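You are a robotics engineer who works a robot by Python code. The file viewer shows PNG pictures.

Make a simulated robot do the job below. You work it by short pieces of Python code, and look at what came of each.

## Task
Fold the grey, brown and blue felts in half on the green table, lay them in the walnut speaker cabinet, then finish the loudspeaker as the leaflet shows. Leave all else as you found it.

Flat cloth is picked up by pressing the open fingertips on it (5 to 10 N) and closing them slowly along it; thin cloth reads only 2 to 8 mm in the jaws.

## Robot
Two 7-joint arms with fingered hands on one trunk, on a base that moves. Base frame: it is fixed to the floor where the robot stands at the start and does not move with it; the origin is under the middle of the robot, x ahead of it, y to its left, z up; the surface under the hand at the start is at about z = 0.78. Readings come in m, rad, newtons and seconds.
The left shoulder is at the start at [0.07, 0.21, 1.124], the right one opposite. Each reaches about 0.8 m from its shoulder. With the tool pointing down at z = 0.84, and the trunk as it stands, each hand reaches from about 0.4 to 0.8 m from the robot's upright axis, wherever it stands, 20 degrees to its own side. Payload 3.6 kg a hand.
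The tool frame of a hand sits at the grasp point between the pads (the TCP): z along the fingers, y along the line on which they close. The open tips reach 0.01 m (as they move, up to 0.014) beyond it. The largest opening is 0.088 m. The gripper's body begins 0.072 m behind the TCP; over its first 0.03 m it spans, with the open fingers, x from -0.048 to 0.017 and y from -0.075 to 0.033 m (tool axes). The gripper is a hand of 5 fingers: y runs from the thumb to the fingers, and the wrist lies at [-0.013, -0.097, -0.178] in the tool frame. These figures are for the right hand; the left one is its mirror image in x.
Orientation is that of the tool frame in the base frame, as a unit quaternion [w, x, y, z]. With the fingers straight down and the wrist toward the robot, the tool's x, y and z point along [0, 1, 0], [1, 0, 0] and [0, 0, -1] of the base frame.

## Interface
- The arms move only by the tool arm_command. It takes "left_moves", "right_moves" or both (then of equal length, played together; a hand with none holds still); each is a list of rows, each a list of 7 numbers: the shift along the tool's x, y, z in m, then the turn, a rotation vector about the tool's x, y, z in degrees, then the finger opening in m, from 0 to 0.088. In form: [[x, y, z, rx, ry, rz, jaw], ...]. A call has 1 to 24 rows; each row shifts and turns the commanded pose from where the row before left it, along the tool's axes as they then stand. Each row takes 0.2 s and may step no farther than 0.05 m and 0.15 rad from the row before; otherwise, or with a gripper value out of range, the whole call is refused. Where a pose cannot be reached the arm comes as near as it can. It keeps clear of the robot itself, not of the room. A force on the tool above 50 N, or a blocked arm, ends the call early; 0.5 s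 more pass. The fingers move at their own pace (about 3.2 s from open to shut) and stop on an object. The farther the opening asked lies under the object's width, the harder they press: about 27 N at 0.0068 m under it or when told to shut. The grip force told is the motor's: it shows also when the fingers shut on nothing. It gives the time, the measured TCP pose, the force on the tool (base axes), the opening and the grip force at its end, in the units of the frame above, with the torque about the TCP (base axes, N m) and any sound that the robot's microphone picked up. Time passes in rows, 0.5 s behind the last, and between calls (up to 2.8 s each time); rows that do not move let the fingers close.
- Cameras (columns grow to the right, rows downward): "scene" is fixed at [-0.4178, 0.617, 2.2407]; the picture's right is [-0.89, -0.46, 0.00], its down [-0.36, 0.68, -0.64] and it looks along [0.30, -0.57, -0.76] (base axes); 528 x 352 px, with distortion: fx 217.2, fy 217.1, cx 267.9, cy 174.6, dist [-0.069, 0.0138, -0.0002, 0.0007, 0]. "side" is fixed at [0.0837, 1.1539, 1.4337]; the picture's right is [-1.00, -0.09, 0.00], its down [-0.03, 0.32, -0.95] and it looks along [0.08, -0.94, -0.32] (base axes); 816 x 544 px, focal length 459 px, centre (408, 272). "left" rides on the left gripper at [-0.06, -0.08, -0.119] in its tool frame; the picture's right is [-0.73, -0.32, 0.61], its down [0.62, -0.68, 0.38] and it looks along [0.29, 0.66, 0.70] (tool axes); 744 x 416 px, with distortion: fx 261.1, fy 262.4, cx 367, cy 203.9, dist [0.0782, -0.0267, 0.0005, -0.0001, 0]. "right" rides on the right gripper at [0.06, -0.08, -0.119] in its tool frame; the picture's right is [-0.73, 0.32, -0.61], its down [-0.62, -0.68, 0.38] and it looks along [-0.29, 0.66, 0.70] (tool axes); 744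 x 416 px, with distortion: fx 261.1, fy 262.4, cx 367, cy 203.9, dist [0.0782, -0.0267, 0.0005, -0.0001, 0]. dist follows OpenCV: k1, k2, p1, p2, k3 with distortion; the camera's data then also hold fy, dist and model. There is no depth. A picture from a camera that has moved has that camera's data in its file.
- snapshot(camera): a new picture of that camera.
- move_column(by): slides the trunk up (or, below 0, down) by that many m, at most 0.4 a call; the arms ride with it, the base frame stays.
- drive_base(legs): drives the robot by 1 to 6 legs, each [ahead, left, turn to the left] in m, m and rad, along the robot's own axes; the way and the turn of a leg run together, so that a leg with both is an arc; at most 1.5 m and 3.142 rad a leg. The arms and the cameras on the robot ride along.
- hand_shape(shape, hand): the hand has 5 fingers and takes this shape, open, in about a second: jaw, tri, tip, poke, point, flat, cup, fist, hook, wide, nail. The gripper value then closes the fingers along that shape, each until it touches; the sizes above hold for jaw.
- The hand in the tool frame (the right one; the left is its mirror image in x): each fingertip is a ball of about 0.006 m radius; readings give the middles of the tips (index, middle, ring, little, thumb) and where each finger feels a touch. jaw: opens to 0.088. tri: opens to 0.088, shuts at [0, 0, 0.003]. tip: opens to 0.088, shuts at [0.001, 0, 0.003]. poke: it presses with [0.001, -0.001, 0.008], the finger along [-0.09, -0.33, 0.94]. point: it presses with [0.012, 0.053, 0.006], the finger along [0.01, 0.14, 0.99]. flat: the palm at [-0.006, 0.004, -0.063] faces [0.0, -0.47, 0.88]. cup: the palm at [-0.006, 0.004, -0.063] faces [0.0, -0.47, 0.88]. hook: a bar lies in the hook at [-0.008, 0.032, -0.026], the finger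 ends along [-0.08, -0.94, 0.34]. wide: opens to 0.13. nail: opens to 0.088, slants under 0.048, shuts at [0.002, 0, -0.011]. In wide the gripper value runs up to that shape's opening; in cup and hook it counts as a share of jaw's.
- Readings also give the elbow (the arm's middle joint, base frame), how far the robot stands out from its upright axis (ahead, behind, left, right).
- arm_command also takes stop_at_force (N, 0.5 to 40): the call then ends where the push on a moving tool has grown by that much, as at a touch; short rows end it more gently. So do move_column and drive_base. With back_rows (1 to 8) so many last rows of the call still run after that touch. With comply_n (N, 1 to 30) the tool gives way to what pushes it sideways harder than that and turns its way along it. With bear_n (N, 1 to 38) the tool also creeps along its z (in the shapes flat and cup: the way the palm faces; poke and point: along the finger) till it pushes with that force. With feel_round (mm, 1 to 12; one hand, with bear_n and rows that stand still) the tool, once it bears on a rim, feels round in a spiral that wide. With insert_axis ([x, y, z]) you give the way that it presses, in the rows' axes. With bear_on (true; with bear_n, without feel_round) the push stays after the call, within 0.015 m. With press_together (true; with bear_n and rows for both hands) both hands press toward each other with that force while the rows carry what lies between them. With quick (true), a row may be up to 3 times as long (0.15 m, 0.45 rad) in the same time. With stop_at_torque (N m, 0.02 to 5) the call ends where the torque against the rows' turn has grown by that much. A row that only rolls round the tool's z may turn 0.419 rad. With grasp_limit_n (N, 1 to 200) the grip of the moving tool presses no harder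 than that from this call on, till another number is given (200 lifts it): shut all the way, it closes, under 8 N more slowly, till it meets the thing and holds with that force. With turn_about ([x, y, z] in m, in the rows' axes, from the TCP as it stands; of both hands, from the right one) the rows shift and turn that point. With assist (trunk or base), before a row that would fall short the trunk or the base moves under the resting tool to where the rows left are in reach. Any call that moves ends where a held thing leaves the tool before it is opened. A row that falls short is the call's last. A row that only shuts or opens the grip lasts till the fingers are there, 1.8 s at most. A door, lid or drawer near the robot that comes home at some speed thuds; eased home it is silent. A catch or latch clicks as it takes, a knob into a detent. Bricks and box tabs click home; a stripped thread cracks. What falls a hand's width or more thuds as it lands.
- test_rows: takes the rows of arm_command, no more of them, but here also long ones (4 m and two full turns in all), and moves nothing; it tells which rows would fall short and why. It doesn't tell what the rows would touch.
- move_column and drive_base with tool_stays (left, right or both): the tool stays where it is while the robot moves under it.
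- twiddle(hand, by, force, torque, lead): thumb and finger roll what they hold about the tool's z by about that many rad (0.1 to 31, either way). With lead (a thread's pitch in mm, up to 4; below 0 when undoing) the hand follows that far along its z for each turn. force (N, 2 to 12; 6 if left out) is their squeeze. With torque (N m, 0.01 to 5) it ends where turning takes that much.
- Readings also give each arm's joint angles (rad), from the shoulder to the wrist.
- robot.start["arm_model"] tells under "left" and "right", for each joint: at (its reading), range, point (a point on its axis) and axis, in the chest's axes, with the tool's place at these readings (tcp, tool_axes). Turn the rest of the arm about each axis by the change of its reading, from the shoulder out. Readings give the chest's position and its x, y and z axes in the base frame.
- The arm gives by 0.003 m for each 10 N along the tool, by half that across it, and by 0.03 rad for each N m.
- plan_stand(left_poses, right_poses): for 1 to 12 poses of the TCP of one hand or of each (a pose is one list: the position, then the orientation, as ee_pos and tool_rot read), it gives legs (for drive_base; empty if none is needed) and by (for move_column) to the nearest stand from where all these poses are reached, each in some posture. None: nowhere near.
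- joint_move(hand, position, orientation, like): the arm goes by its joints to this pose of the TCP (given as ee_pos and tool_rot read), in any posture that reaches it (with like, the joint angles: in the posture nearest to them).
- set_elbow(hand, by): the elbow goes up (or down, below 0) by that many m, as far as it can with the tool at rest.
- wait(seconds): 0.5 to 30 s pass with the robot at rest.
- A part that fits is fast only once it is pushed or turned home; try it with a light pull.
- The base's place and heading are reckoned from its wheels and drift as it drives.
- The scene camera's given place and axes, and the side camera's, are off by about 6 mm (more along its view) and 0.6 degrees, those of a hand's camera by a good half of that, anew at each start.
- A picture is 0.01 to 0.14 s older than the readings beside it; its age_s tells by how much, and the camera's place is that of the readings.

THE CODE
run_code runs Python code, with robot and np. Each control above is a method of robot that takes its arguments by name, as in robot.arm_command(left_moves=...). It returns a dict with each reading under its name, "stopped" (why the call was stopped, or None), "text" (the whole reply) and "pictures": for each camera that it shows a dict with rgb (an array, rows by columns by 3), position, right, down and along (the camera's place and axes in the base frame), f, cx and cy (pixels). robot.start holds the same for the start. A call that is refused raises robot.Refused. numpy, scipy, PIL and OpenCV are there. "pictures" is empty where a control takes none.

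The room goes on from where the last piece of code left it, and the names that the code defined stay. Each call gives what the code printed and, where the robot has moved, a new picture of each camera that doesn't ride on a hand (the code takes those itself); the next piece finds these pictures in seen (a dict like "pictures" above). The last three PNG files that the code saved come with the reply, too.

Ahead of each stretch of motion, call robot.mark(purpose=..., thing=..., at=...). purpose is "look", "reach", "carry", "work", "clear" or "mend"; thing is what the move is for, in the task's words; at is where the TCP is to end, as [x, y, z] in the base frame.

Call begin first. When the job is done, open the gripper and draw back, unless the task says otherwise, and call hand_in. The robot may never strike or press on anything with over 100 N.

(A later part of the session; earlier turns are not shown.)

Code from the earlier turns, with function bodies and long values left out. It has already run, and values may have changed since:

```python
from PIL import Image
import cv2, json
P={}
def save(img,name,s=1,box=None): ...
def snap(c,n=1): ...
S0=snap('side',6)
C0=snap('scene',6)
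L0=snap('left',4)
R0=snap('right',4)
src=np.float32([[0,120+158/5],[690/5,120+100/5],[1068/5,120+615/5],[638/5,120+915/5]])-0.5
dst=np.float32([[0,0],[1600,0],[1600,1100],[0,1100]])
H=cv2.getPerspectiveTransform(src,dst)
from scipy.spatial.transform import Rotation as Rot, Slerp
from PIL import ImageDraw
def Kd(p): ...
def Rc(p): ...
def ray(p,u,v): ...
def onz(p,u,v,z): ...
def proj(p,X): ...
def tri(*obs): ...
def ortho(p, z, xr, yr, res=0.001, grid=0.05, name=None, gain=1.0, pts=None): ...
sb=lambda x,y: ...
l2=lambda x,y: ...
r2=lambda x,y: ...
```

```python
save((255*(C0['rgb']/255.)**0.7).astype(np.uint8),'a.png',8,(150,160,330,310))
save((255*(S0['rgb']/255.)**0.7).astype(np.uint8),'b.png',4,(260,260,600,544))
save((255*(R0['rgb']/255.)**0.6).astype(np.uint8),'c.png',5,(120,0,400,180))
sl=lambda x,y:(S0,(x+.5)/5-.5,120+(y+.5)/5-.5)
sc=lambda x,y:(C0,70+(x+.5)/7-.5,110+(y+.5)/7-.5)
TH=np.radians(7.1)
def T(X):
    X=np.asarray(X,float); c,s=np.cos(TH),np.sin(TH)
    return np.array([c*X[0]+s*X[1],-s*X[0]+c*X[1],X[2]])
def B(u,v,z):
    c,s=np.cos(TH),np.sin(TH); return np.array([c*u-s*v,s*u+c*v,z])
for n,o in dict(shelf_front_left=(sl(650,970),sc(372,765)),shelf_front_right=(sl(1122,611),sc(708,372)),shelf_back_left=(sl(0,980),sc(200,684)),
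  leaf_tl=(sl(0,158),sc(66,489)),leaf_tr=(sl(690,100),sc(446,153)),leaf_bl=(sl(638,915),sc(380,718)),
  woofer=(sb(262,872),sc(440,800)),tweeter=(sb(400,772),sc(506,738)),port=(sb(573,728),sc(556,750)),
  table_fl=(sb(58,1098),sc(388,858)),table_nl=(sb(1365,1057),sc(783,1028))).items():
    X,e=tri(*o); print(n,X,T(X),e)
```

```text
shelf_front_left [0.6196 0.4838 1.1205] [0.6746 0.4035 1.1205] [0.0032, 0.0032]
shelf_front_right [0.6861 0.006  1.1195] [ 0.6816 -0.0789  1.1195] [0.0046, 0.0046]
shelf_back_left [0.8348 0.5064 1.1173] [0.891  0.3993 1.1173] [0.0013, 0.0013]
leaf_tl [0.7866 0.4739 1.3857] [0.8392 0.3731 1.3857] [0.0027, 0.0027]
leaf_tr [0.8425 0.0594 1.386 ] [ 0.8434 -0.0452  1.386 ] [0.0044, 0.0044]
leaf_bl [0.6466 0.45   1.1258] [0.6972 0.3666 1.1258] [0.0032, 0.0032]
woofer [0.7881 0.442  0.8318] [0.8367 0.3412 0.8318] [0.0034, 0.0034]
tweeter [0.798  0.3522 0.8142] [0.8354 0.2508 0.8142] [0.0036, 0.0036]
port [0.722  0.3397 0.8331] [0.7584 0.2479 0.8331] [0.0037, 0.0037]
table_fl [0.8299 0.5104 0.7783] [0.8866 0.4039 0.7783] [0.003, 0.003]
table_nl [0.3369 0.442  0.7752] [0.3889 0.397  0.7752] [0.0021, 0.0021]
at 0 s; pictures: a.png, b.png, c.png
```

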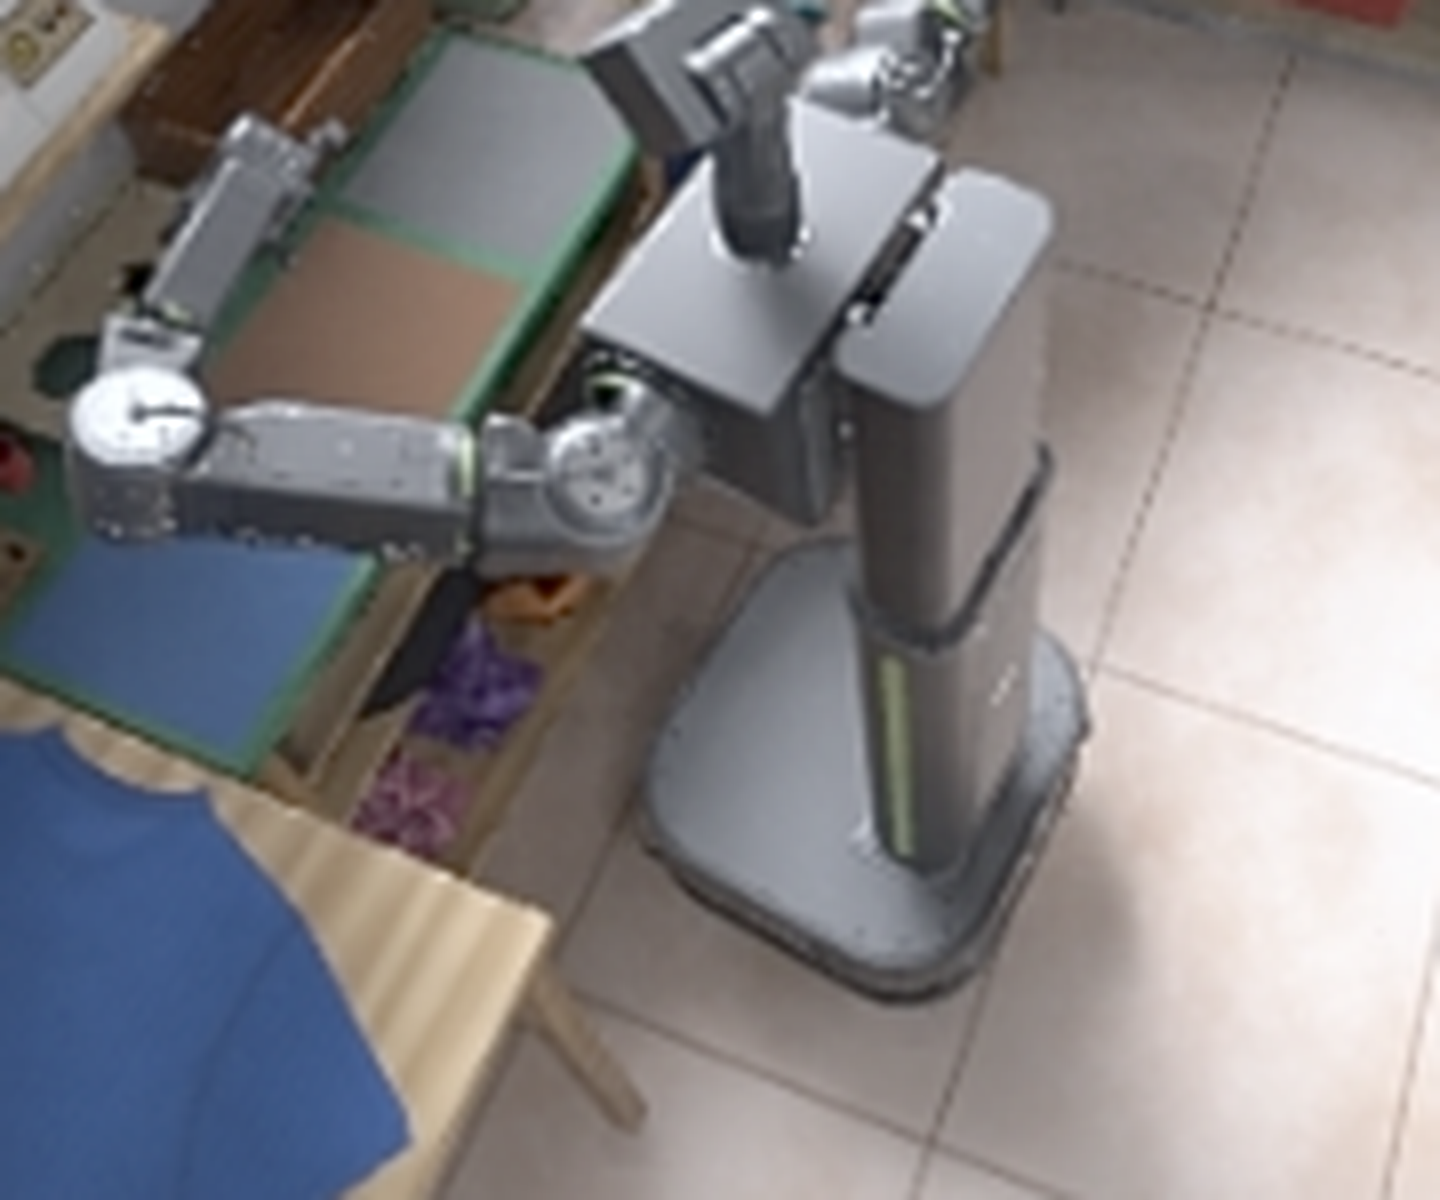

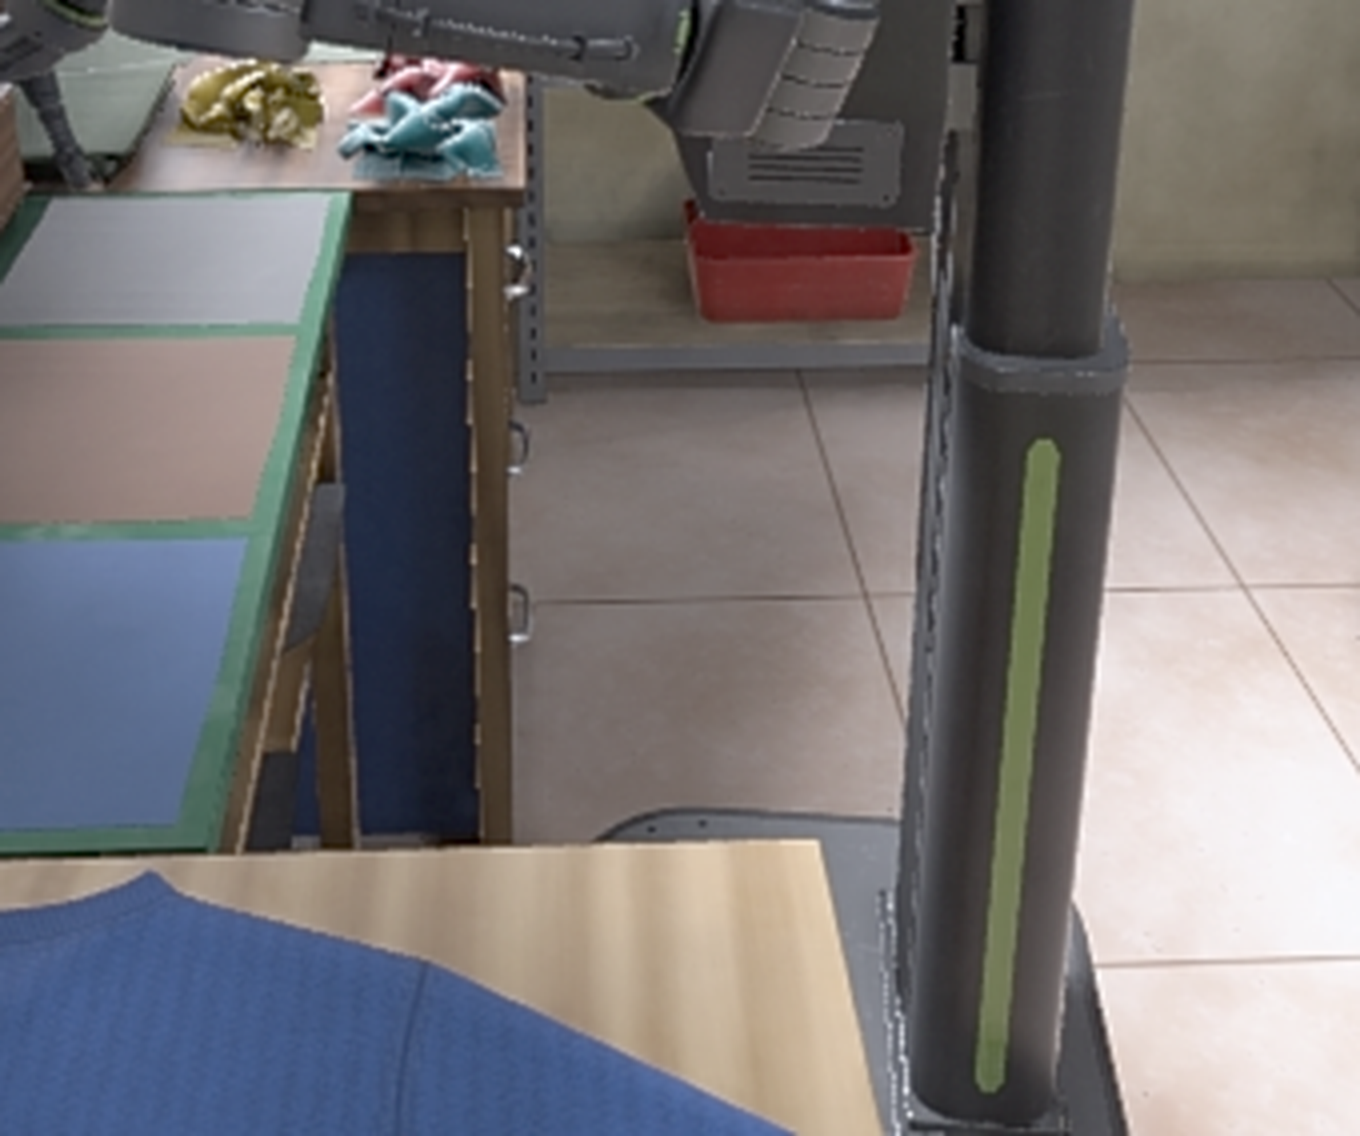

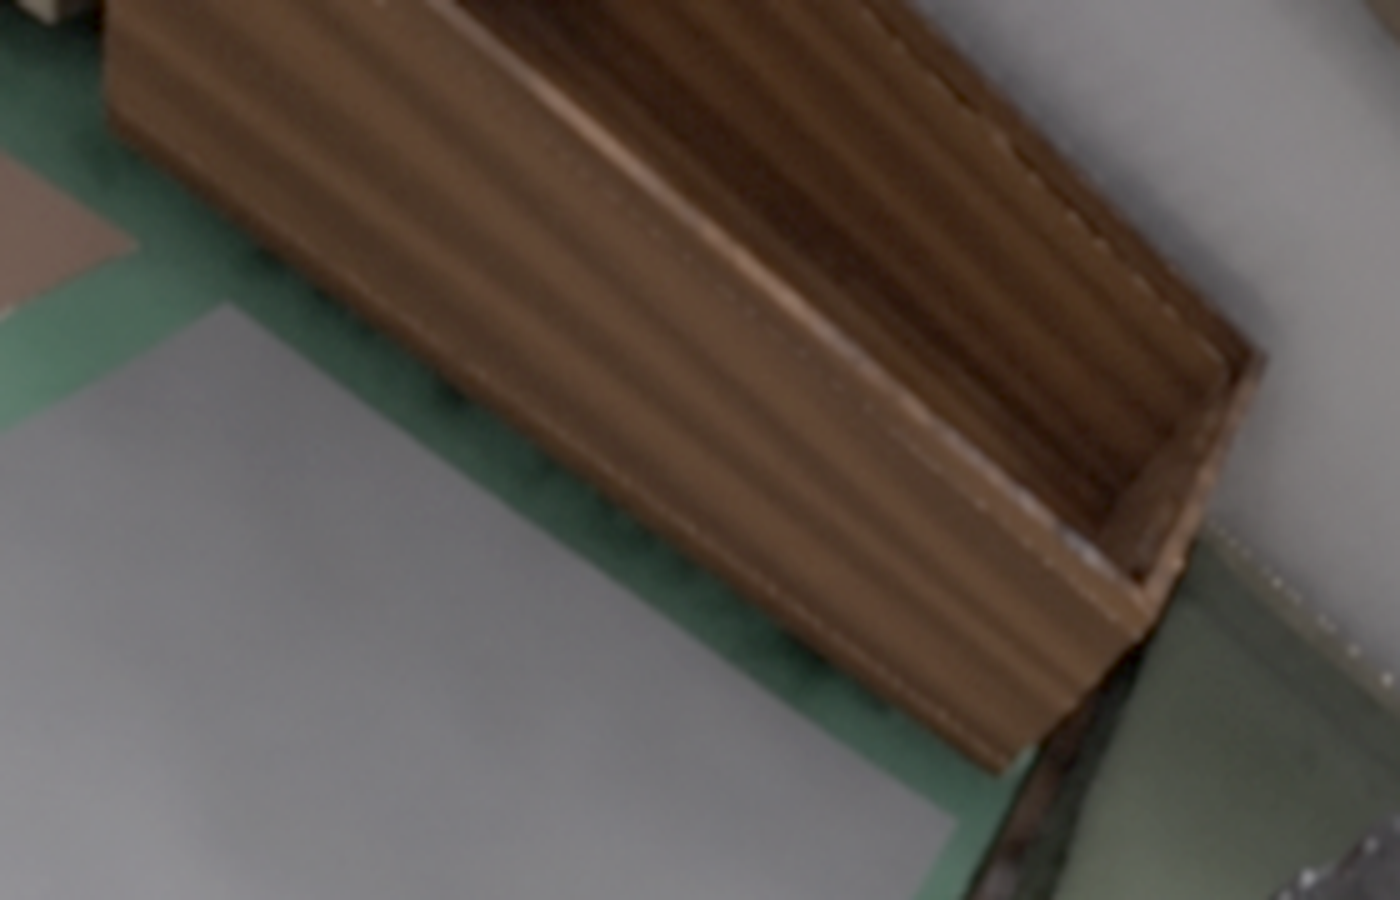

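```python
def Bv(U,V,Z):
    c,s=np.cos(TH),np.sin(TH); return np.stack([c*U-s*V,s*U+c*V,Z],-1)
def ortho(p,z,xr,yr,res=0.001,grid=0.05,name=None,gain=1.0,pts=None,raw=False):
    # table frame: up = +u, left = +v
    xs=np.arange(xr[1],xr[0],-res); ys=np.arange(yr[1],yr[0],-res)
    X,Y=np.meshgrid(xs,ys,indexing='ij'); uv=proj(p,Bv(X,Y,np.full_like(X,z))).astype(np.float32)
    im=cv2.remap(p['rgb'],uv[...,0],uv[...,1],cv2.INTER_CUBIC)
    im=(255*(im/255.)**(1/gain)).astype(np.uint8)
    if raw: return im
    I=Image.fromarray(im); D=ImageDraw.Draw(I,'RGBA')
    if grid:
        for x in np.arange(np.ceil(xr[0]/grid)*grid,xr[1],grid):
            r=(xr[1]-x)/res; D.line([(0,r),(I.width,r)],fill=(255,255,0,50)); D.text((2,r),f"{x:.3f}",fill=(255,255,0,255))
        for y in np.arange(np.ceil(yr[0]/grid)*grid,yr[1],grid):
            c=(yr[1]-y)/res; D.line([(c,0),(c,I.height)],fill=(255,255,0,50)); D.text((c+2,2),f"{y:.3f}",fill=(255,255,0,255))
    if pts is not None:
        for q in pts:
            c=(yr[1]-q[1])/res; r=(xr[1]-q[0])/res
            D.line([(c-6,r),(c+6,r)],fill=(255,0,0,255)); D.line([(c,r-6),(c,r+6)],fill=(255,0,0,255))
    if name: I.save(name)
    return I
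ortho(C0,0.17,(-0.5,0.7),(-0.7,0.7),0.0014,0.1,name='a.png',gain=1.4)
ortho(S0,0.78,(0.0,0.95),(-0.6,0.6),0.001,0.05,name='b.png',gain=1.4)
s8=lambda x,y:(C0,150+(x+.5)/8-.5,160+(y+.5)/8-.5)
s4=lambda x,y:(S0,260+(x+.5)/4-.5,260+(y+.5)/4-.5)
print('left table corner',T(tri(s8(550,918),s4(818,840))[0]))
print('left table leg foot',T(onz(*s8(632,1125),0)))
print('right table corner',T(onz(*s4(524,188),0.775)))
print('chest bottom',tri(s8(812,525),s4(940,235)))
print('green leg',T(tri(r2(335,660),s4(345,900))[0]))
```

```text
left table corner [0.0936 0.4107 0.783 ]
left table leg foot [0.1332 0.4423 0.    ]
right table corner [ 0.2336 -0.4244  0.775 ]
chest bottom (array([-0.03  ,  0.0974,  0.9666]), [0.0096, 0.0096])
green leg [ 0.4206 -0.3898 -0.0039]
at 0 s; pictures: a.png, b.png
```

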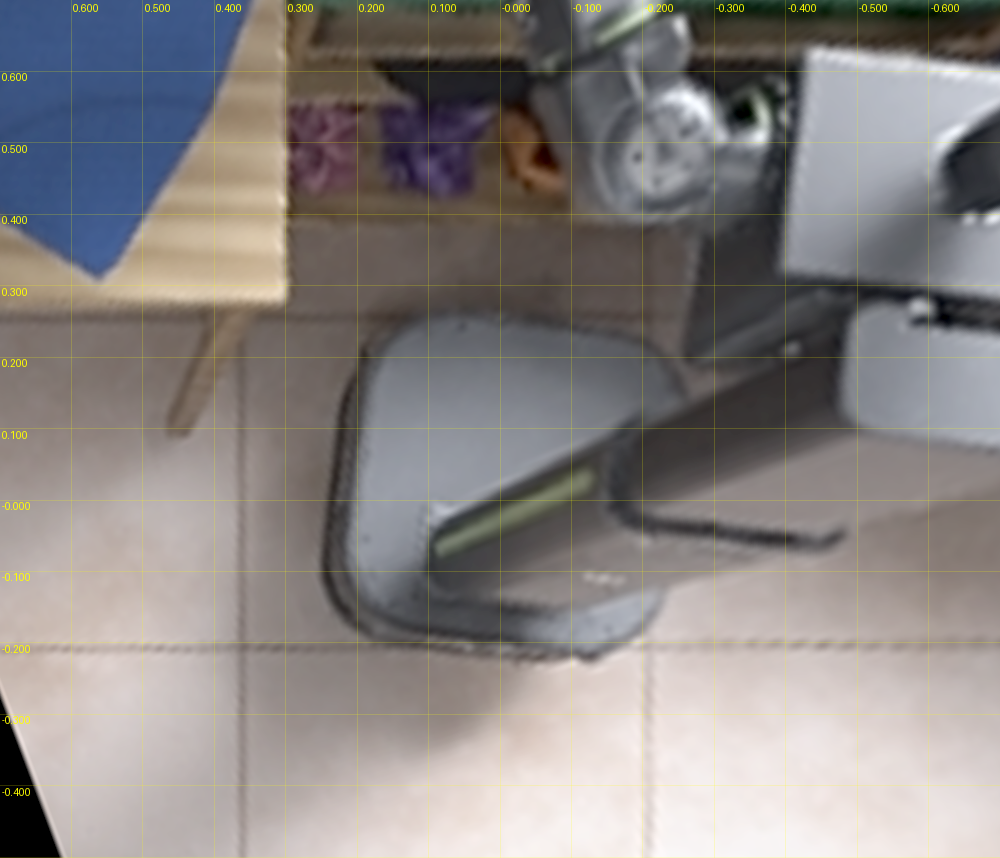

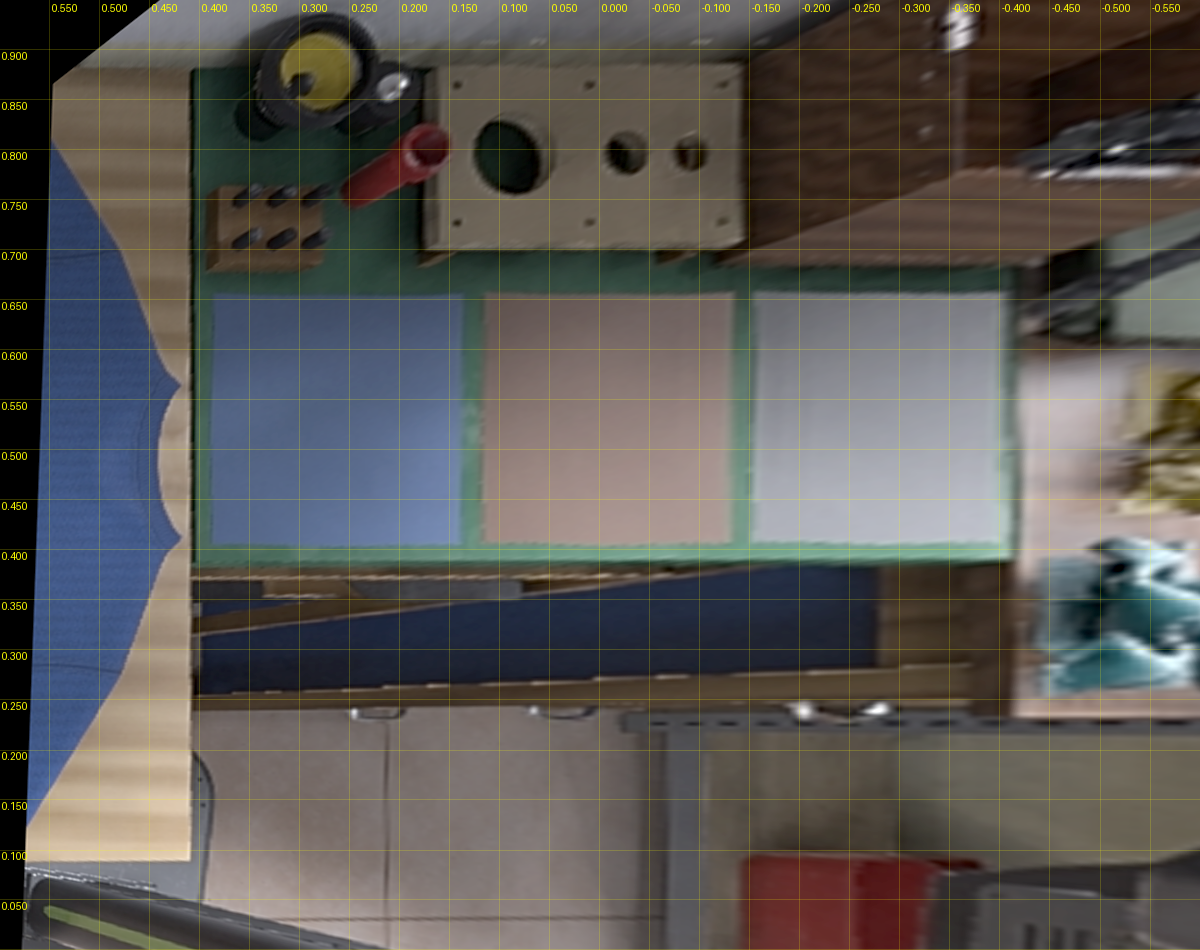

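```python
from scipy.optimize import least_squares
AM=robot.start['arm_model']
def q2R(q): return Rot.from_quat([q[1],q[2],q[3],q[0]]).as_matrix()
def R2q(R):
    q=Rot.from_matrix(R).as_quat(); return [float(q[3]),float(q[0]),float(q[1]),float(q[2])]
def rodr(a,t):
    K=np.array([[0,-a[2],a[1]],[a[2],0,-a[0]],[-a[1],a[0],0]]); return np.eye(3)+np.sin(t)*K+(1-np.cos(t))*K@K
AMn={h:dict(at=np.array(m['at']),pt=np.array(m['point']),ax=np.array(m['axis'])/np.linalg.norm(m['axis'],axis=1)[:,None],tcp=np.array(m['tcp']),Rt=np.array(m['tool_axes']),rng=np.array(m['range'])) for h,m in AM.items()}
def fk(h,q,jac=False):
    m=AMn[h]; R=np.eye(3); t=np.zeros(3); pts=[]; axs=[]
    for i in range(7):
        p=R@m['pt'][i]+t; a=R@m['ax'][i]; pts.append(p); axs.append(a)
        Q=rodr(a,q[i]-m['at'][i]); R=Q@R; t=Q@(t-p)+p
    P=R@m['tcp']+t; Rt=R@m['Rt'].T
    if jac:
        J=np.array([np.r_[np.cross(a,P-p),a] for a,p in zip(axs,pts)]).T
        return P,Rt,np.array(pts),J
    return P,Rt,np.array(pts)
def Rz(a): return rodr([0,0,1],a)
R0t=np.array([[0,1,0],[1,0,0],[0,0,-1.]]).T
def ori(yaw=0,pitch=0,roll=0):
    # table-relative: yaw (deg, + = tool y to the left), pitch + = fingers point forward (along tool y), roll about tool y
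    return Rz(TH+np.radians(yaw))@R0t@rodr([1,0,0],-np.radians(pitch))@rodr([0,1,0],np.radians(roll))
def ik(h,P,R,stand,q0,it=60,marg=0.03):
    # stand=(u,v,heading rel. table deg, chest z)
    Rb=Rz(TH+np.radians(stand[2])); o=B(stand[0],stand[1],stand[3])
    Pc=Rb.T@(P-o); Rcx=Rb.T@R; q=np.array(q0,float); rg=AMn[h]['rng']
    for k in range(it):
        p,r,pts,J=fk(h,q,True)
        e=np.r_[Pc-p,0.2*Rot.from_matrix(Rcx@r.T).as_rotvec()]; J=J*np.array([1,1,1,.2,.2,.2])[:,None]
        if np.linalg.norm(e)<2e-4: break
        w=np.ones(7)
        for _ in range(3):
            Jw=J*w; dq=w*(Jw.T@np.linalg.solve(Jw@Jw.T+2e-4*np.eye(6),e))
            bad=((q<=rg[:,0]+marg+1e-6)&(dq<0))|((q>=rg[:,1]-marg-1e-6)&(dq>0))
            if not bad.any(): break
            w[bad]=0
        dq*=min(1,0.3/(np.abs(dq).max()+1e-9))
        q=np.clip(q+dq,rg[:,0]+marg,rg[:,1]-marg)
    return q,np.linalg.norm(e),np.array([T(Rb@x+o) for x in pts])
print(ori(0,30)[:,2])
qL=np.array(robot.start['left_joint angles']); qR=np.array(robot.start['right_joint angles'])
print(fk('left',qL)[:2])
for h in ['left','right']:
    m=AMn[h]; print(h,(m['pt']-m['tcp'])@m['Rt'].T, m['ax']@m['Rt'].T)
last=robot.start
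def tr(h,poses,st=None):
    pass
for st in [(0,0,0,1.124),(0.0,-0.12,0,1.124),(0.06,-0.12,0,1.124),(0.12,-0.14,0,1.124),(0.12,-0.14,0,1.25)]:
    print('stand',st)
    for h,q0,v in [('left',qL,-0.17),('right',qR,-0.375),('right',qL,-0.375)]:
        out=[]
        for (u,z,pi) in [(0.63,0.79,0),(0.53,0.9,15),(0.42,0.79,0),(0.42,0.79,30),(0.72,1.02,0),(0.83,0.82,0)]:
            q,e,pts=ik(h,B(u,v,z),ori(0,pi),st,q0); out.append((round(e,3),pts[3].round(2).tolist()))
        print(h,out)
```

```text
[ 0.4962  0.0618 -0.866 ]
(array([ 0.5547,  0.1006, -0.1393]), array([[-0.0012,  1.    ,  0.0034],
       [ 1.    ,  0.0012, -0.0015],
       [-0.0015,  0.0034, -1.    ]]))
left [[ 0.0434 -0.4869 -0.1408]
 [ 0.1113 -0.4868 -0.1408]
 [ 0.1644 -0.4167 -0.1676]
 [ 0.2661 -0.2347 -0.2267]
 [ 0.1916 -0.1725 -0.216 ]
 [ 0.0126 -0.0968 -0.1779]
 [ 0.0126 -0.0637 -0.1339]] [[-1.     -0.0013  0.0003]
 [ 0.0002 -0.3567 -0.9342]
 [-0.5779 -0.7625  0.291 ]
 [ 0.2694  0.1584  0.9499]
 [ 0.9038 -0.3822 -0.1926]
 [ 0.2051  0.7816 -0.5891]
 [-0.0001 -0.6019 -0.7986]]
right [[ 0.2136 -0.3696 -0.0861]
 [ 0.1456 -0.3699 -0.0861]
 [ 0.0537 -0.3687 -0.0884]
 [-0.1604 -0.3381 -0.1028]
 [-0.1291 -0.25   -0.1306]
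 [-0.0126 -0.0969 -0.1778]
 [-0.0126 -0.0637 -0.1339]] [[-1.     -0.0045  0.0011]
 [-0.0031  0.8276  0.5615]
 [-0.9996  0.0133 -0.0252]
 [ 0.0199 -0.3082 -0.9512]
 [ 0.5883  0.7728 -0.238 ]
 [-0.791   0.4887 -0.3682]
 [ 0.0001  0.6018  0.7987]]
stand (0, 0, 0, 1.124)
left [(np.float64(0.018), [0.33, 0.07, 1.03]), (np.float64(0.0), [0.36, 0.12, 1.15]), (np.float64(0.0), [0.36, 0.11, 1.09]), (np.float64(0.043), [0.35, 0.08, 1.12]), (np.float64(0.054), [0.34, 0.07, 1.15]), (np.float64(0.19), [0.35, 0.11, 1.05])]
right [(np.float64(0.0), [0.3, -0.41, 1.14]), (np.float64(0.0), [0.14, -0.51, 1.15]), (np.float64(0.0), [0.1, -0.52, 1.11]), (np.float64(0.0), [0.08, -0.52, 1.1]), (np.float64(0.0), [0.33, -0.35, 1.19]), (np.float64(0.115), [0.35, -0.31, 1.04])]
right [(np.float64(0.0), [0.28, -0.43, 1.11]), (np.float64(0.0), [0.14, -0.51, 1.13]), (np.float64(0.0), [0.1, -0.52, 1.11]), (np.float64(0.054), [-0.0, -0.5, 1.07]), (np.float64(0.012), [0.32, -0.38, 1.17]), (np.float64(0.088), [0.34, -0.33, 1.07])]
stand (0.0, -0.12, 0, 1.124)
left [(np.float64(0.0), [0.37, 0.06, 1.08]), (np.float64(0.0), [0.37, 0.11, 1.16]), (np.float64(0.0), [0.37, 0.1, 1.1]), (np.float64(0.03), [0.34, -0.04, 1.18]), (np.float64(0.012), [0.35, -0.01, 1.16]), (np.float64(0.134), [0.36, 0.02, 1.05])]
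right [(np.float64(0.0), [0.33, -0.5, 1.14]), (np.float64(0.0), [0.22, -0.59, 1.17]), (np.float64(0.0), [0.22, -0.6, 1.14]), (np.float64(0.0), [0.21, -0.6, 1.09]), (np.float64(0.0), [0.34, -0.45, 1.21]), (np.float64(0.093), [0.36, -0.38, 1.05])]
right [(np.float64(0.0), [0.31, -0.52, 1.11]), (np.float64(0.0), [0.21, -0.6, 1.14]), (np.float64(0.0), [0.2, -0.61, 1.11]), (np.float64(0.02), [-0.04, -0.45, 0.86]), (np.float64(0.0), [0.34, -0.46, 1.18]), (np.float64(0.102), [0.36, -0.38, 1.05])]
stand (0.06, -0.12, 0, 1.124)
left [(np.float64(0.0), [0.43, 0.09, 1.1]), (np.float64(0.0), [0.42, 0.08, 1.21]), (np.float64(0.0), [0.43, 0.05, 1.15]), (np.float64(0.053), [0.4, -0.04, 1.19]), (np.float64(0.0), [0.42, 0.06, 1.2]), (np.float64(0.072), [0.42, 0.01, 1.06])]
right [(np.float64(0.0), [0.36, -0.53, 1.15]), (np.float64(0.0), [0.24, -0.61, 1.17]), (np.float64(0.0), [0.23, -0.62, 1.12]), (np.float64(0.0), [0.23, -0.62, 1.08]), (np.float64(0.0), [0.36, -0.5, 1.24]), (np.float64(0.025), [0.42, -0.38, 1.06])]
right [(np.float64(0.0), [0.34, -0.55, 1.12]), (np.float64(0.0), [0.23, -0.62, 1.14]), (np.float64(0.001), [0.18, -0.63, 1.06]), (np.float64(0.02), [-0.04, -0.44, 0.89]), (np.float64(0.0), [0.36, -0.52, 1.2]), (np.float64(0.018), [0.43, -0.38, 1.06])]
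stand (0.12, -0.14, 0, 1.124)
left [(np.float64(0.0), [0.49, 0.1, 1.11]), (np.float64(0.0), [0.46, 0.03, 1.26]), (np.float64(0.0), [0.47, -0.03, 1.18]), (np.float64(0.076), [0.45, -0.06, 1.21]), (np.float64(0.0), [0.48, 0.1, 1.22]), (np.float64(0.003), [0.47, -0.04, 1.06])]
right [(np.float64(0.0), [0.4, -0.57, 1.15]), (np.float64(0.025), [0.29, -0.64, 1.16]), (np.float64(0.035), [0.29, -0.64, 1.11]), (np.float64(0.007), [0.23, -0.64, 1.04]), (np.float64(0.0), [0.38, -0.55, 1.25]), (np.float64(0.0), [0.48, -0.46, 1.12])]
right [(np.float64(0.0), [0.38, -0.59, 1.12]), (np.float64(0.025), [0.29, -0.64, 1.14]), (np.float64(0.036), [0.15, -0.61, 0.97]), (np.float64(0.123), [0.4, -0.57, 1.14]), (np.float64(0.0), [0.39, -0.57, 1.2]), (np.float64(0.0), [0.47, -0.47, 1.1])]
stand (0.12, -0.14, 0, 1.25)
left [(np.float64(0.0), [0.48, 0.07, 1.14]), (np.float64(0.0), [0.48, -0.02, 1.29]), (np.float64(0.0), [0.47, -0.02, 1.18]), (np.float64(0.096), [0.46, -0.06, 1.21]), (np.float64(0.0), [0.49, 0.09, 1.28]), (np.float64(0.055), [0.46, -0.01, 1.13])]
right [(np.float64(0.0), [0.42, -0.54, 1.19]), (np.float64(0.0), [0.35, -0.61, 1.23]), (np.float64(0.0), [0.35, -0.6, 1.17]), (np.float64(0.0), [0.26, -0.6, 1.09]), (np.float64(0.0), [0.41, -0.54, 1.33]), (np.float64(0.002), [0.47, -0.37, 1.12])]
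right [(np.float64(0.0), [0.4, -0.56, 1.16]), (np.float64(0.02), [0.12, -0.46, 0.97]), (np.float64(0.022), [0.04, -0.46, 1.0]), (np.float64(0.14), [0.45, -0.5, 1.19]), (np.float64(0.0), [0.41, -0.56, 1.28]), (np.float64(0.002), [0.47, -0.38, 1.12])]
at 0 s; pictures: none, as the robot has not moved
```

```python
import itertools,time
def track(h,poses,st,q0):
    q=np.array(q0); worst=0; qs=[]; ps=[]
    for P_,R_ in poses:
        q,e,pts=ik(h,P_,R_,st,q); worst=max(worst,e); qs.append(q); ps.append(pts)
    return worst,np.array(qs),np.array(ps)
for bu,bv,bz in itertools.product([-0.03,0.0,0.04],[-0.15],[1.0,1.124,1.25]):
    res=[]
    for pit in [0,15,30,45]:
        w=[]
        for h,q0,v in [('left',qL,-0.17),('right',qR,-0.375)]:
            poses=[(B(u,v,z),ori(0,p)) for u,z,p in [(0.63,0.88,0),(0.63,0.79,0),(0.58,0.83,pit*.3),(0.53,0.85,pit*.6),(0.45,0.80,pit),(0.41,0.795,pit)]]
            w.append(round(track(h,poses,(bu,bv,0,bz),q0)[0],3))
        res.append(w)
    print(bu,bv,bz,np.array(res).tolist())
for bu,bz in itertools.product([0.11,0.13],[1.0,1.06,1.124]):
    w=[]
    for h,q0,v in [('left',qL,-0.18),('right',qR,-0.335)]:
        poses=[(B(u,v,z),ori(0,p)) for u,z,p in [(0.51,0.79,0),(0.55,0.92,0),(0.65,1.02,0),(0.73,1.02,0),(0.75,0.9,0),(0.82,0.81,0)]]
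        e,qs,ps=track(h,poses,(bu,-0.15,0,bz),q0); w.append(round(e,3))
    print(bu,bz,w)
```

```text
-0.03 -0.15 1.0 [[0.0, 0.0], [0.0, 0.006], [0.0, 0.023], [0.039, 0.014]]
-0.03 -0.15 1.124 [[0.0, 0.0], [0.0, 0.0], [0.029, 0.0], [0.076, 0.0]]
-0.03 -0.15 1.25 [[0.142, 0.0], [0.169, 0.0], [0.171, 0.0], [0.185, 0.0]]
0.0 -0.15 1.0 [[0.0, 0.0], [0.0, 0.03], [0.003, 0.048], [0.048, 0.032]]
0.0 -0.15 1.124 [[0.0, 0.0], [0.0, 0.0], [0.034, 0.0], [0.082, 0.0]]
0.0 -0.15 1.25 [[0.0, 0.0], [0.005, 0.0], [0.05, 0.0], [0.097, 0.0]]
0.04 -0.15 1.0 [[0.0, 0.03], [0.0, 0.062], [0.016, 0.076], [0.06, 0.051]]
0.04 -0.15 1.124 [[0.0, 0.0], [0.001, 0.002], [0.047, 0.0], [0.094, 0.0]]
0.04 -0.15 1.25 [[0.0, 0.0], [0.022, 0.0], [0.067, 0.0], [0.113, 0.0]]
0.11 1.0 [np.float64(0.0), np.float64(0.008)]
0.11 1.06 [np.float64(0.0), np.float64(0.0)]
0.11 1.124 [np.float64(0.005), np.float64(0.0)]
0.13 1.0 [np.float64(0.0), np.float64(0.023)]
0.13 1.06 [np.float64(0.0), np.float64(0.011)]
0.13 1.124 [np.float64(0.0), np.float64(0.0)]
at 0 s; pictures: none, as the robot has not moved
```

```python
from scipy.interpolate import CubicSpline, PchipInterpolator
last=dict(robot.start)
def upd(r,show=True):
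    global last
    last={**last,**r}
    if show: st()
    return r
def pose(h): return np.array(last[h+'_ee_pos'],float),q2R(last[h+'_tool_rot'])
def ypr(R):
    M=R0t.T@Rz(-TH)@R
    # inverse of ori(): Rz(-yaw in tool) Rx(-pitch) Ry(roll)
    a=Rot.from_matrix(M).as_euler('ZXY',degrees=True); return np.array([-a[0],-a[1],a[2]])
def st():
    b=last['robot x, y, heading']
    print('t',last['t'],'stopped',last['stopped'],'base',T([b[0],b[1],last['chest position'][2]]),round(np.degrees(b[2]-TH),2))
    for h in ['left','right']:
        P_,R_=pose(h)
        print(' ',h,T(P_),ypr(R_).round(1),'F',T(last[h+'_force']).round(1),'w',last[h+'_gripper_width'],'gf',last[h+'_gripper_force'],'elb',T(last[h+'_elbow']).round(2))
    known=('t:','left_ee','left_tool','left_force','left_wrist','left_gripper','left_shape','left_fingertips','left_joint','left_elbow','right_ee','right_tool','right_force','right_wrist','right_gripper','right_shape','right_fingertips','right_joint','right_elbow','trunk travel','robot x','stands out','chest')
    for l in last['text'].split('\n'):
        if l.strip() and not l.startswith(known): print('  |',l)
JAW={'left':0.088,'right':0.088}
def sample(h,wps,n,ease=True,start=None):
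    # wps: list of (uvz, R or None, jaw or None); returns n poses along a smooth path
    P0,Rr=start if start is not None else pose(h)
    Ps=[P0]; Rs=[Rr]; Js=[JAW[h]]
    for w in wps:
        Ps.append(B(*w[0])); Rs.append(w[1] if len(w)>1 and w[1] is not None else Rs[-1]); Js.append(w[2] if len(w)>2 and w[2] is not None else Js[-1])
    d=[max(np.linalg.norm(Ps[i+1]-Ps[i]),0.3*Rot.from_matrix(Rs[i+1]@Rs[i].T).magnitude(),1e-4) for i in range(len(wps))]
    s=np.r_[0,np.cumsum(d)]; L=s[-1]; s/=L
    if n is None: return L
    t=np.arange(1,n+1)/n
    if ease: t=0.5*t+0.5*(1-np.cos(np.pi*t))/2
    t=np.clip(t,0,1)
    PT=np.array([T(p) for p in Ps])
    pp=PchipInterpolator(s,PT)(t) if len(Ps)>2 else PT[0]+np.outer(t,PT[1]-PT[0])
    rr=Slerp(s,Rot.from_matrix(np.array(Rs)))(t).as_matrix()
    jj=np.interp(t,s,Js)
    return [(B(*pp[i]),rr[i],jj[i]) for i in range(n)]
def torows(h,poses,start=None):
    P0,Rr=start if start is not None else pose(h); rows=[]
    for P_,R_,j in poses:
        rows.append([float(x) for x in np.r_[Rr.T@(P_-P0),np.degrees(Rot.from_matrix(Rr.T@R_).as_rotvec()),j]]); P0,Rr=P_,R_
    return rows
def plan(left=None,right=None,step=0.03,n=None,ease=True):
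    W={h:w for h,w in (('left',left),('right',right)) if w is not None}
    if n is None: n=max(2,int(np.ceil(max(sample(h,w,None) for h,w in W.items())/step)))
    return {h+'_moves':torows(h,sample(h,w,n,ease)) for h,w in W.items()}
def run(rows,show=True,**kw):
    n=len(next(iter(rows.values()))); k=int(np.ceil(n/24)); m=int(np.ceil(n/k))
    for i in range(0,n,m):
        part={a:b[i:i+m] for a,b in rows.items()}
        r=upd(robot.arm_command(**part,**kw),False)
        for a,b in part.items(): JAW[a[:-6]]=b[-1][6]
        if r['stopped']: break
    if show: st()
    return r
def go(left=None,right=None,step=0.03,n=None,ease=True,show=True,**kw): return run(plan(left,right,step,n,ease),show,**kw)
def test(left=None,right=None,step=0.03,n=None):
    rows=plan(left,right,step,n)
    if len(next(iter(rows.values())))>24: rows=plan(left,right,step,24)
    r=robot.test_rows(**rows); print(r['text']); return r
def leg(u,v,hd=0):
    b=last['robot x, y, heading']; d=Rz(-b[2])@(B(u,v,0)-np.array([b[0],b[1],0])); th=TH+np.radians(hd)-b[2]
    V=np.eye(2) if abs(th)<1e-6 else np.array([[np.sin(th)/th,-(1-np.cos(th))/th],[(1-np.cos(th))/th,np.sin(th)/th]])
    a=np.linalg.solve(V,d[:2]); return [float(a[0]),float(a[1]),float(th)]
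def mark(p,thing,uvz): robot.mark(purpose=p,thing=thing,at=[float(x) for x in B(*uvz)])
mark('reach','grey felt',(0.63,-0.37,0.79))
upd(robot.drive_base(legs=[leg(0.0,-0.14,0)]))
test(left=[((0.60,-0.183,0.88),ori(),0.036)],right=[((0.60,-0.373,0.88),ori(),0.036)])
```

```text
t 1.8 stopped None base [ 0.0012 -0.1352  1.1239] 0.12
  left [ 0.5612 -0.0384  0.9823] [ 0.  -0.2  0.3] F [ 0.   0.1 -0.8] w 0.0877 gf 0.0 elb [0.32 0.23 1.21]
  right [ 0.4448 -0.4922  1.0369] [ 0.2 -0.1  0.2] F [-0.1  0.   1. ] w 0.0877 gf 0.0 elb [ 0.1  -0.65  1.14]
every row is in reach
left fingertips at the last pose, as now bent (base frame): [[0.666, -0.105, 0.879], [0.665, -0.091, 0.878], [0.663, -0.077, 0.881], [0.66, -0.064, 0.897], [0.567, -0.112, 0.88]]
right fingertips at the last pose, as now bent (base frame): [[0.688, -0.284, 0.879], [0.691, -0.297, 0.878], [0.692, -0.311, 0.881], [0.692, -0.324, 0.897], [0.59, -0.301, 0.88]]
at 2 s; pictures: scene, side
```

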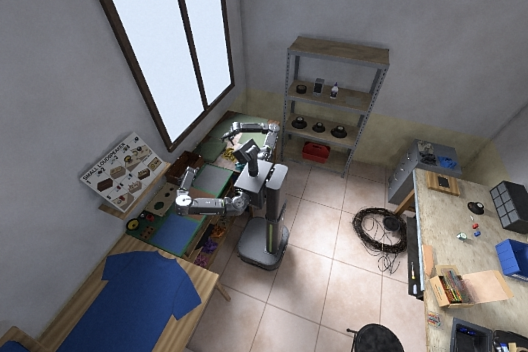

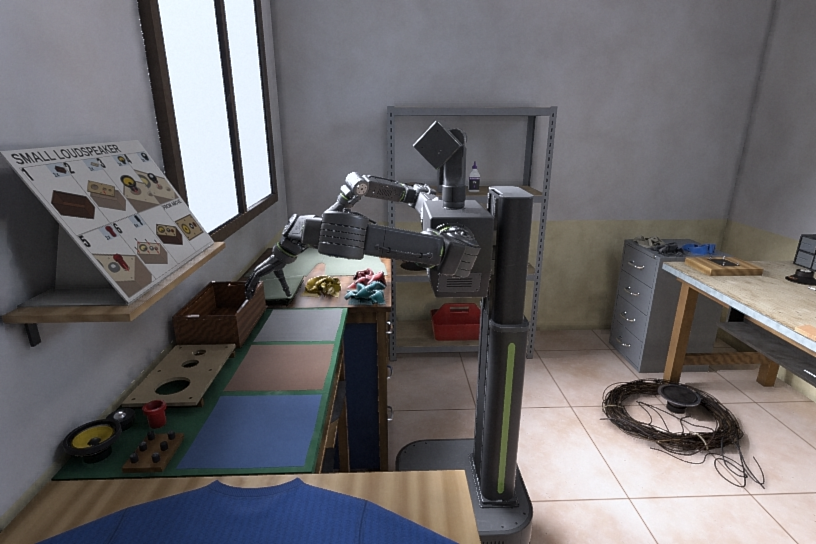

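```python
LIB={}
def shot(h,key=None,n=3):
    p=snap(h,n)
    if h in('left','right'):
        p['tool']=pose(h); p['tips']=np.array(last[h+'_fingertips'])
    p['base']=list(last['robot x, y, heading']); p['cam']=h
    if key: LIB[key]=p
    return p
def g(p,gm=0.7): return (255*(p['rgb']/255.)**gm).astype(np.uint8)
L1=shot('left','L1'); R1=shot('right','R1')
mark('reach','grey felt',(0.625,-0.373,0.83))
go(left=[((0.615,-0.183,0.84),ori(),0.034)],right=[((0.615,-0.373,0.84),ori(),0.034)],step=0.025)
L2=shot('left','L2'); R2=shot('right','R2')
print(last['left_fingertips'],last['right_fingertips'])
save(np.vstack([g(L1),g(R1)]),'a.png',1.6)
save(np.vstack([g(L2),g(R2)]),'b.png',1.6)
a=ortho(L2,0.781,(0.5,0.75),(-0.45,-0.05),0.0005,0.02,gain=1.4); b=ortho(R2,0.781,(0.5,0.75),(-0.45,-0.05),0.0005,0.02,gain=1.4)
Image.fromarray(np.vstack([np.array(a),np.array(b)])).save('c.png')
```

```text
t 5.6 stopped None base [ 0.0012 -0.1353  1.1241] 0.23
  left [ 0.614  -0.1811  0.8414] [ 0.   0.2 -0.1] F [-0.7 -0.2  0.2] w 0.0334 gf 0.0 elb [0.38 0.07 1.12]
  right [ 0.6148 -0.3721  0.8398] [ 0.2 -0.1  0.1] F [0.1 0.3 0.6] w 0.035 gf 0.1 elb [ 0.3  -0.54  1.14]
  | left joints allow a turn about the tool's z of: [0.873, -0.873]
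  | right joints allow a turn about the tool's z of: [1.571, -0.349]
[[-0.0045, 0.0217, 0.0042], [0.0089, 0.0234, 0.0026], [0.0233, 0.0242, -0.0004], [0.0356, 0.0252, -0.0105], [-0.0004, -0.0241, 0.0022]] [[0.0048, 0.023, 0.0037], [-0.009, 0.0233, 0.0029], [-0.0231, 0.0236, -0.0009], [-0.0363, 0.0251, -0.0102], [0.0004, -0.0242, 0.0023]]
at 6 s; pictures: scene, side, a.png, b.png, c.png
```

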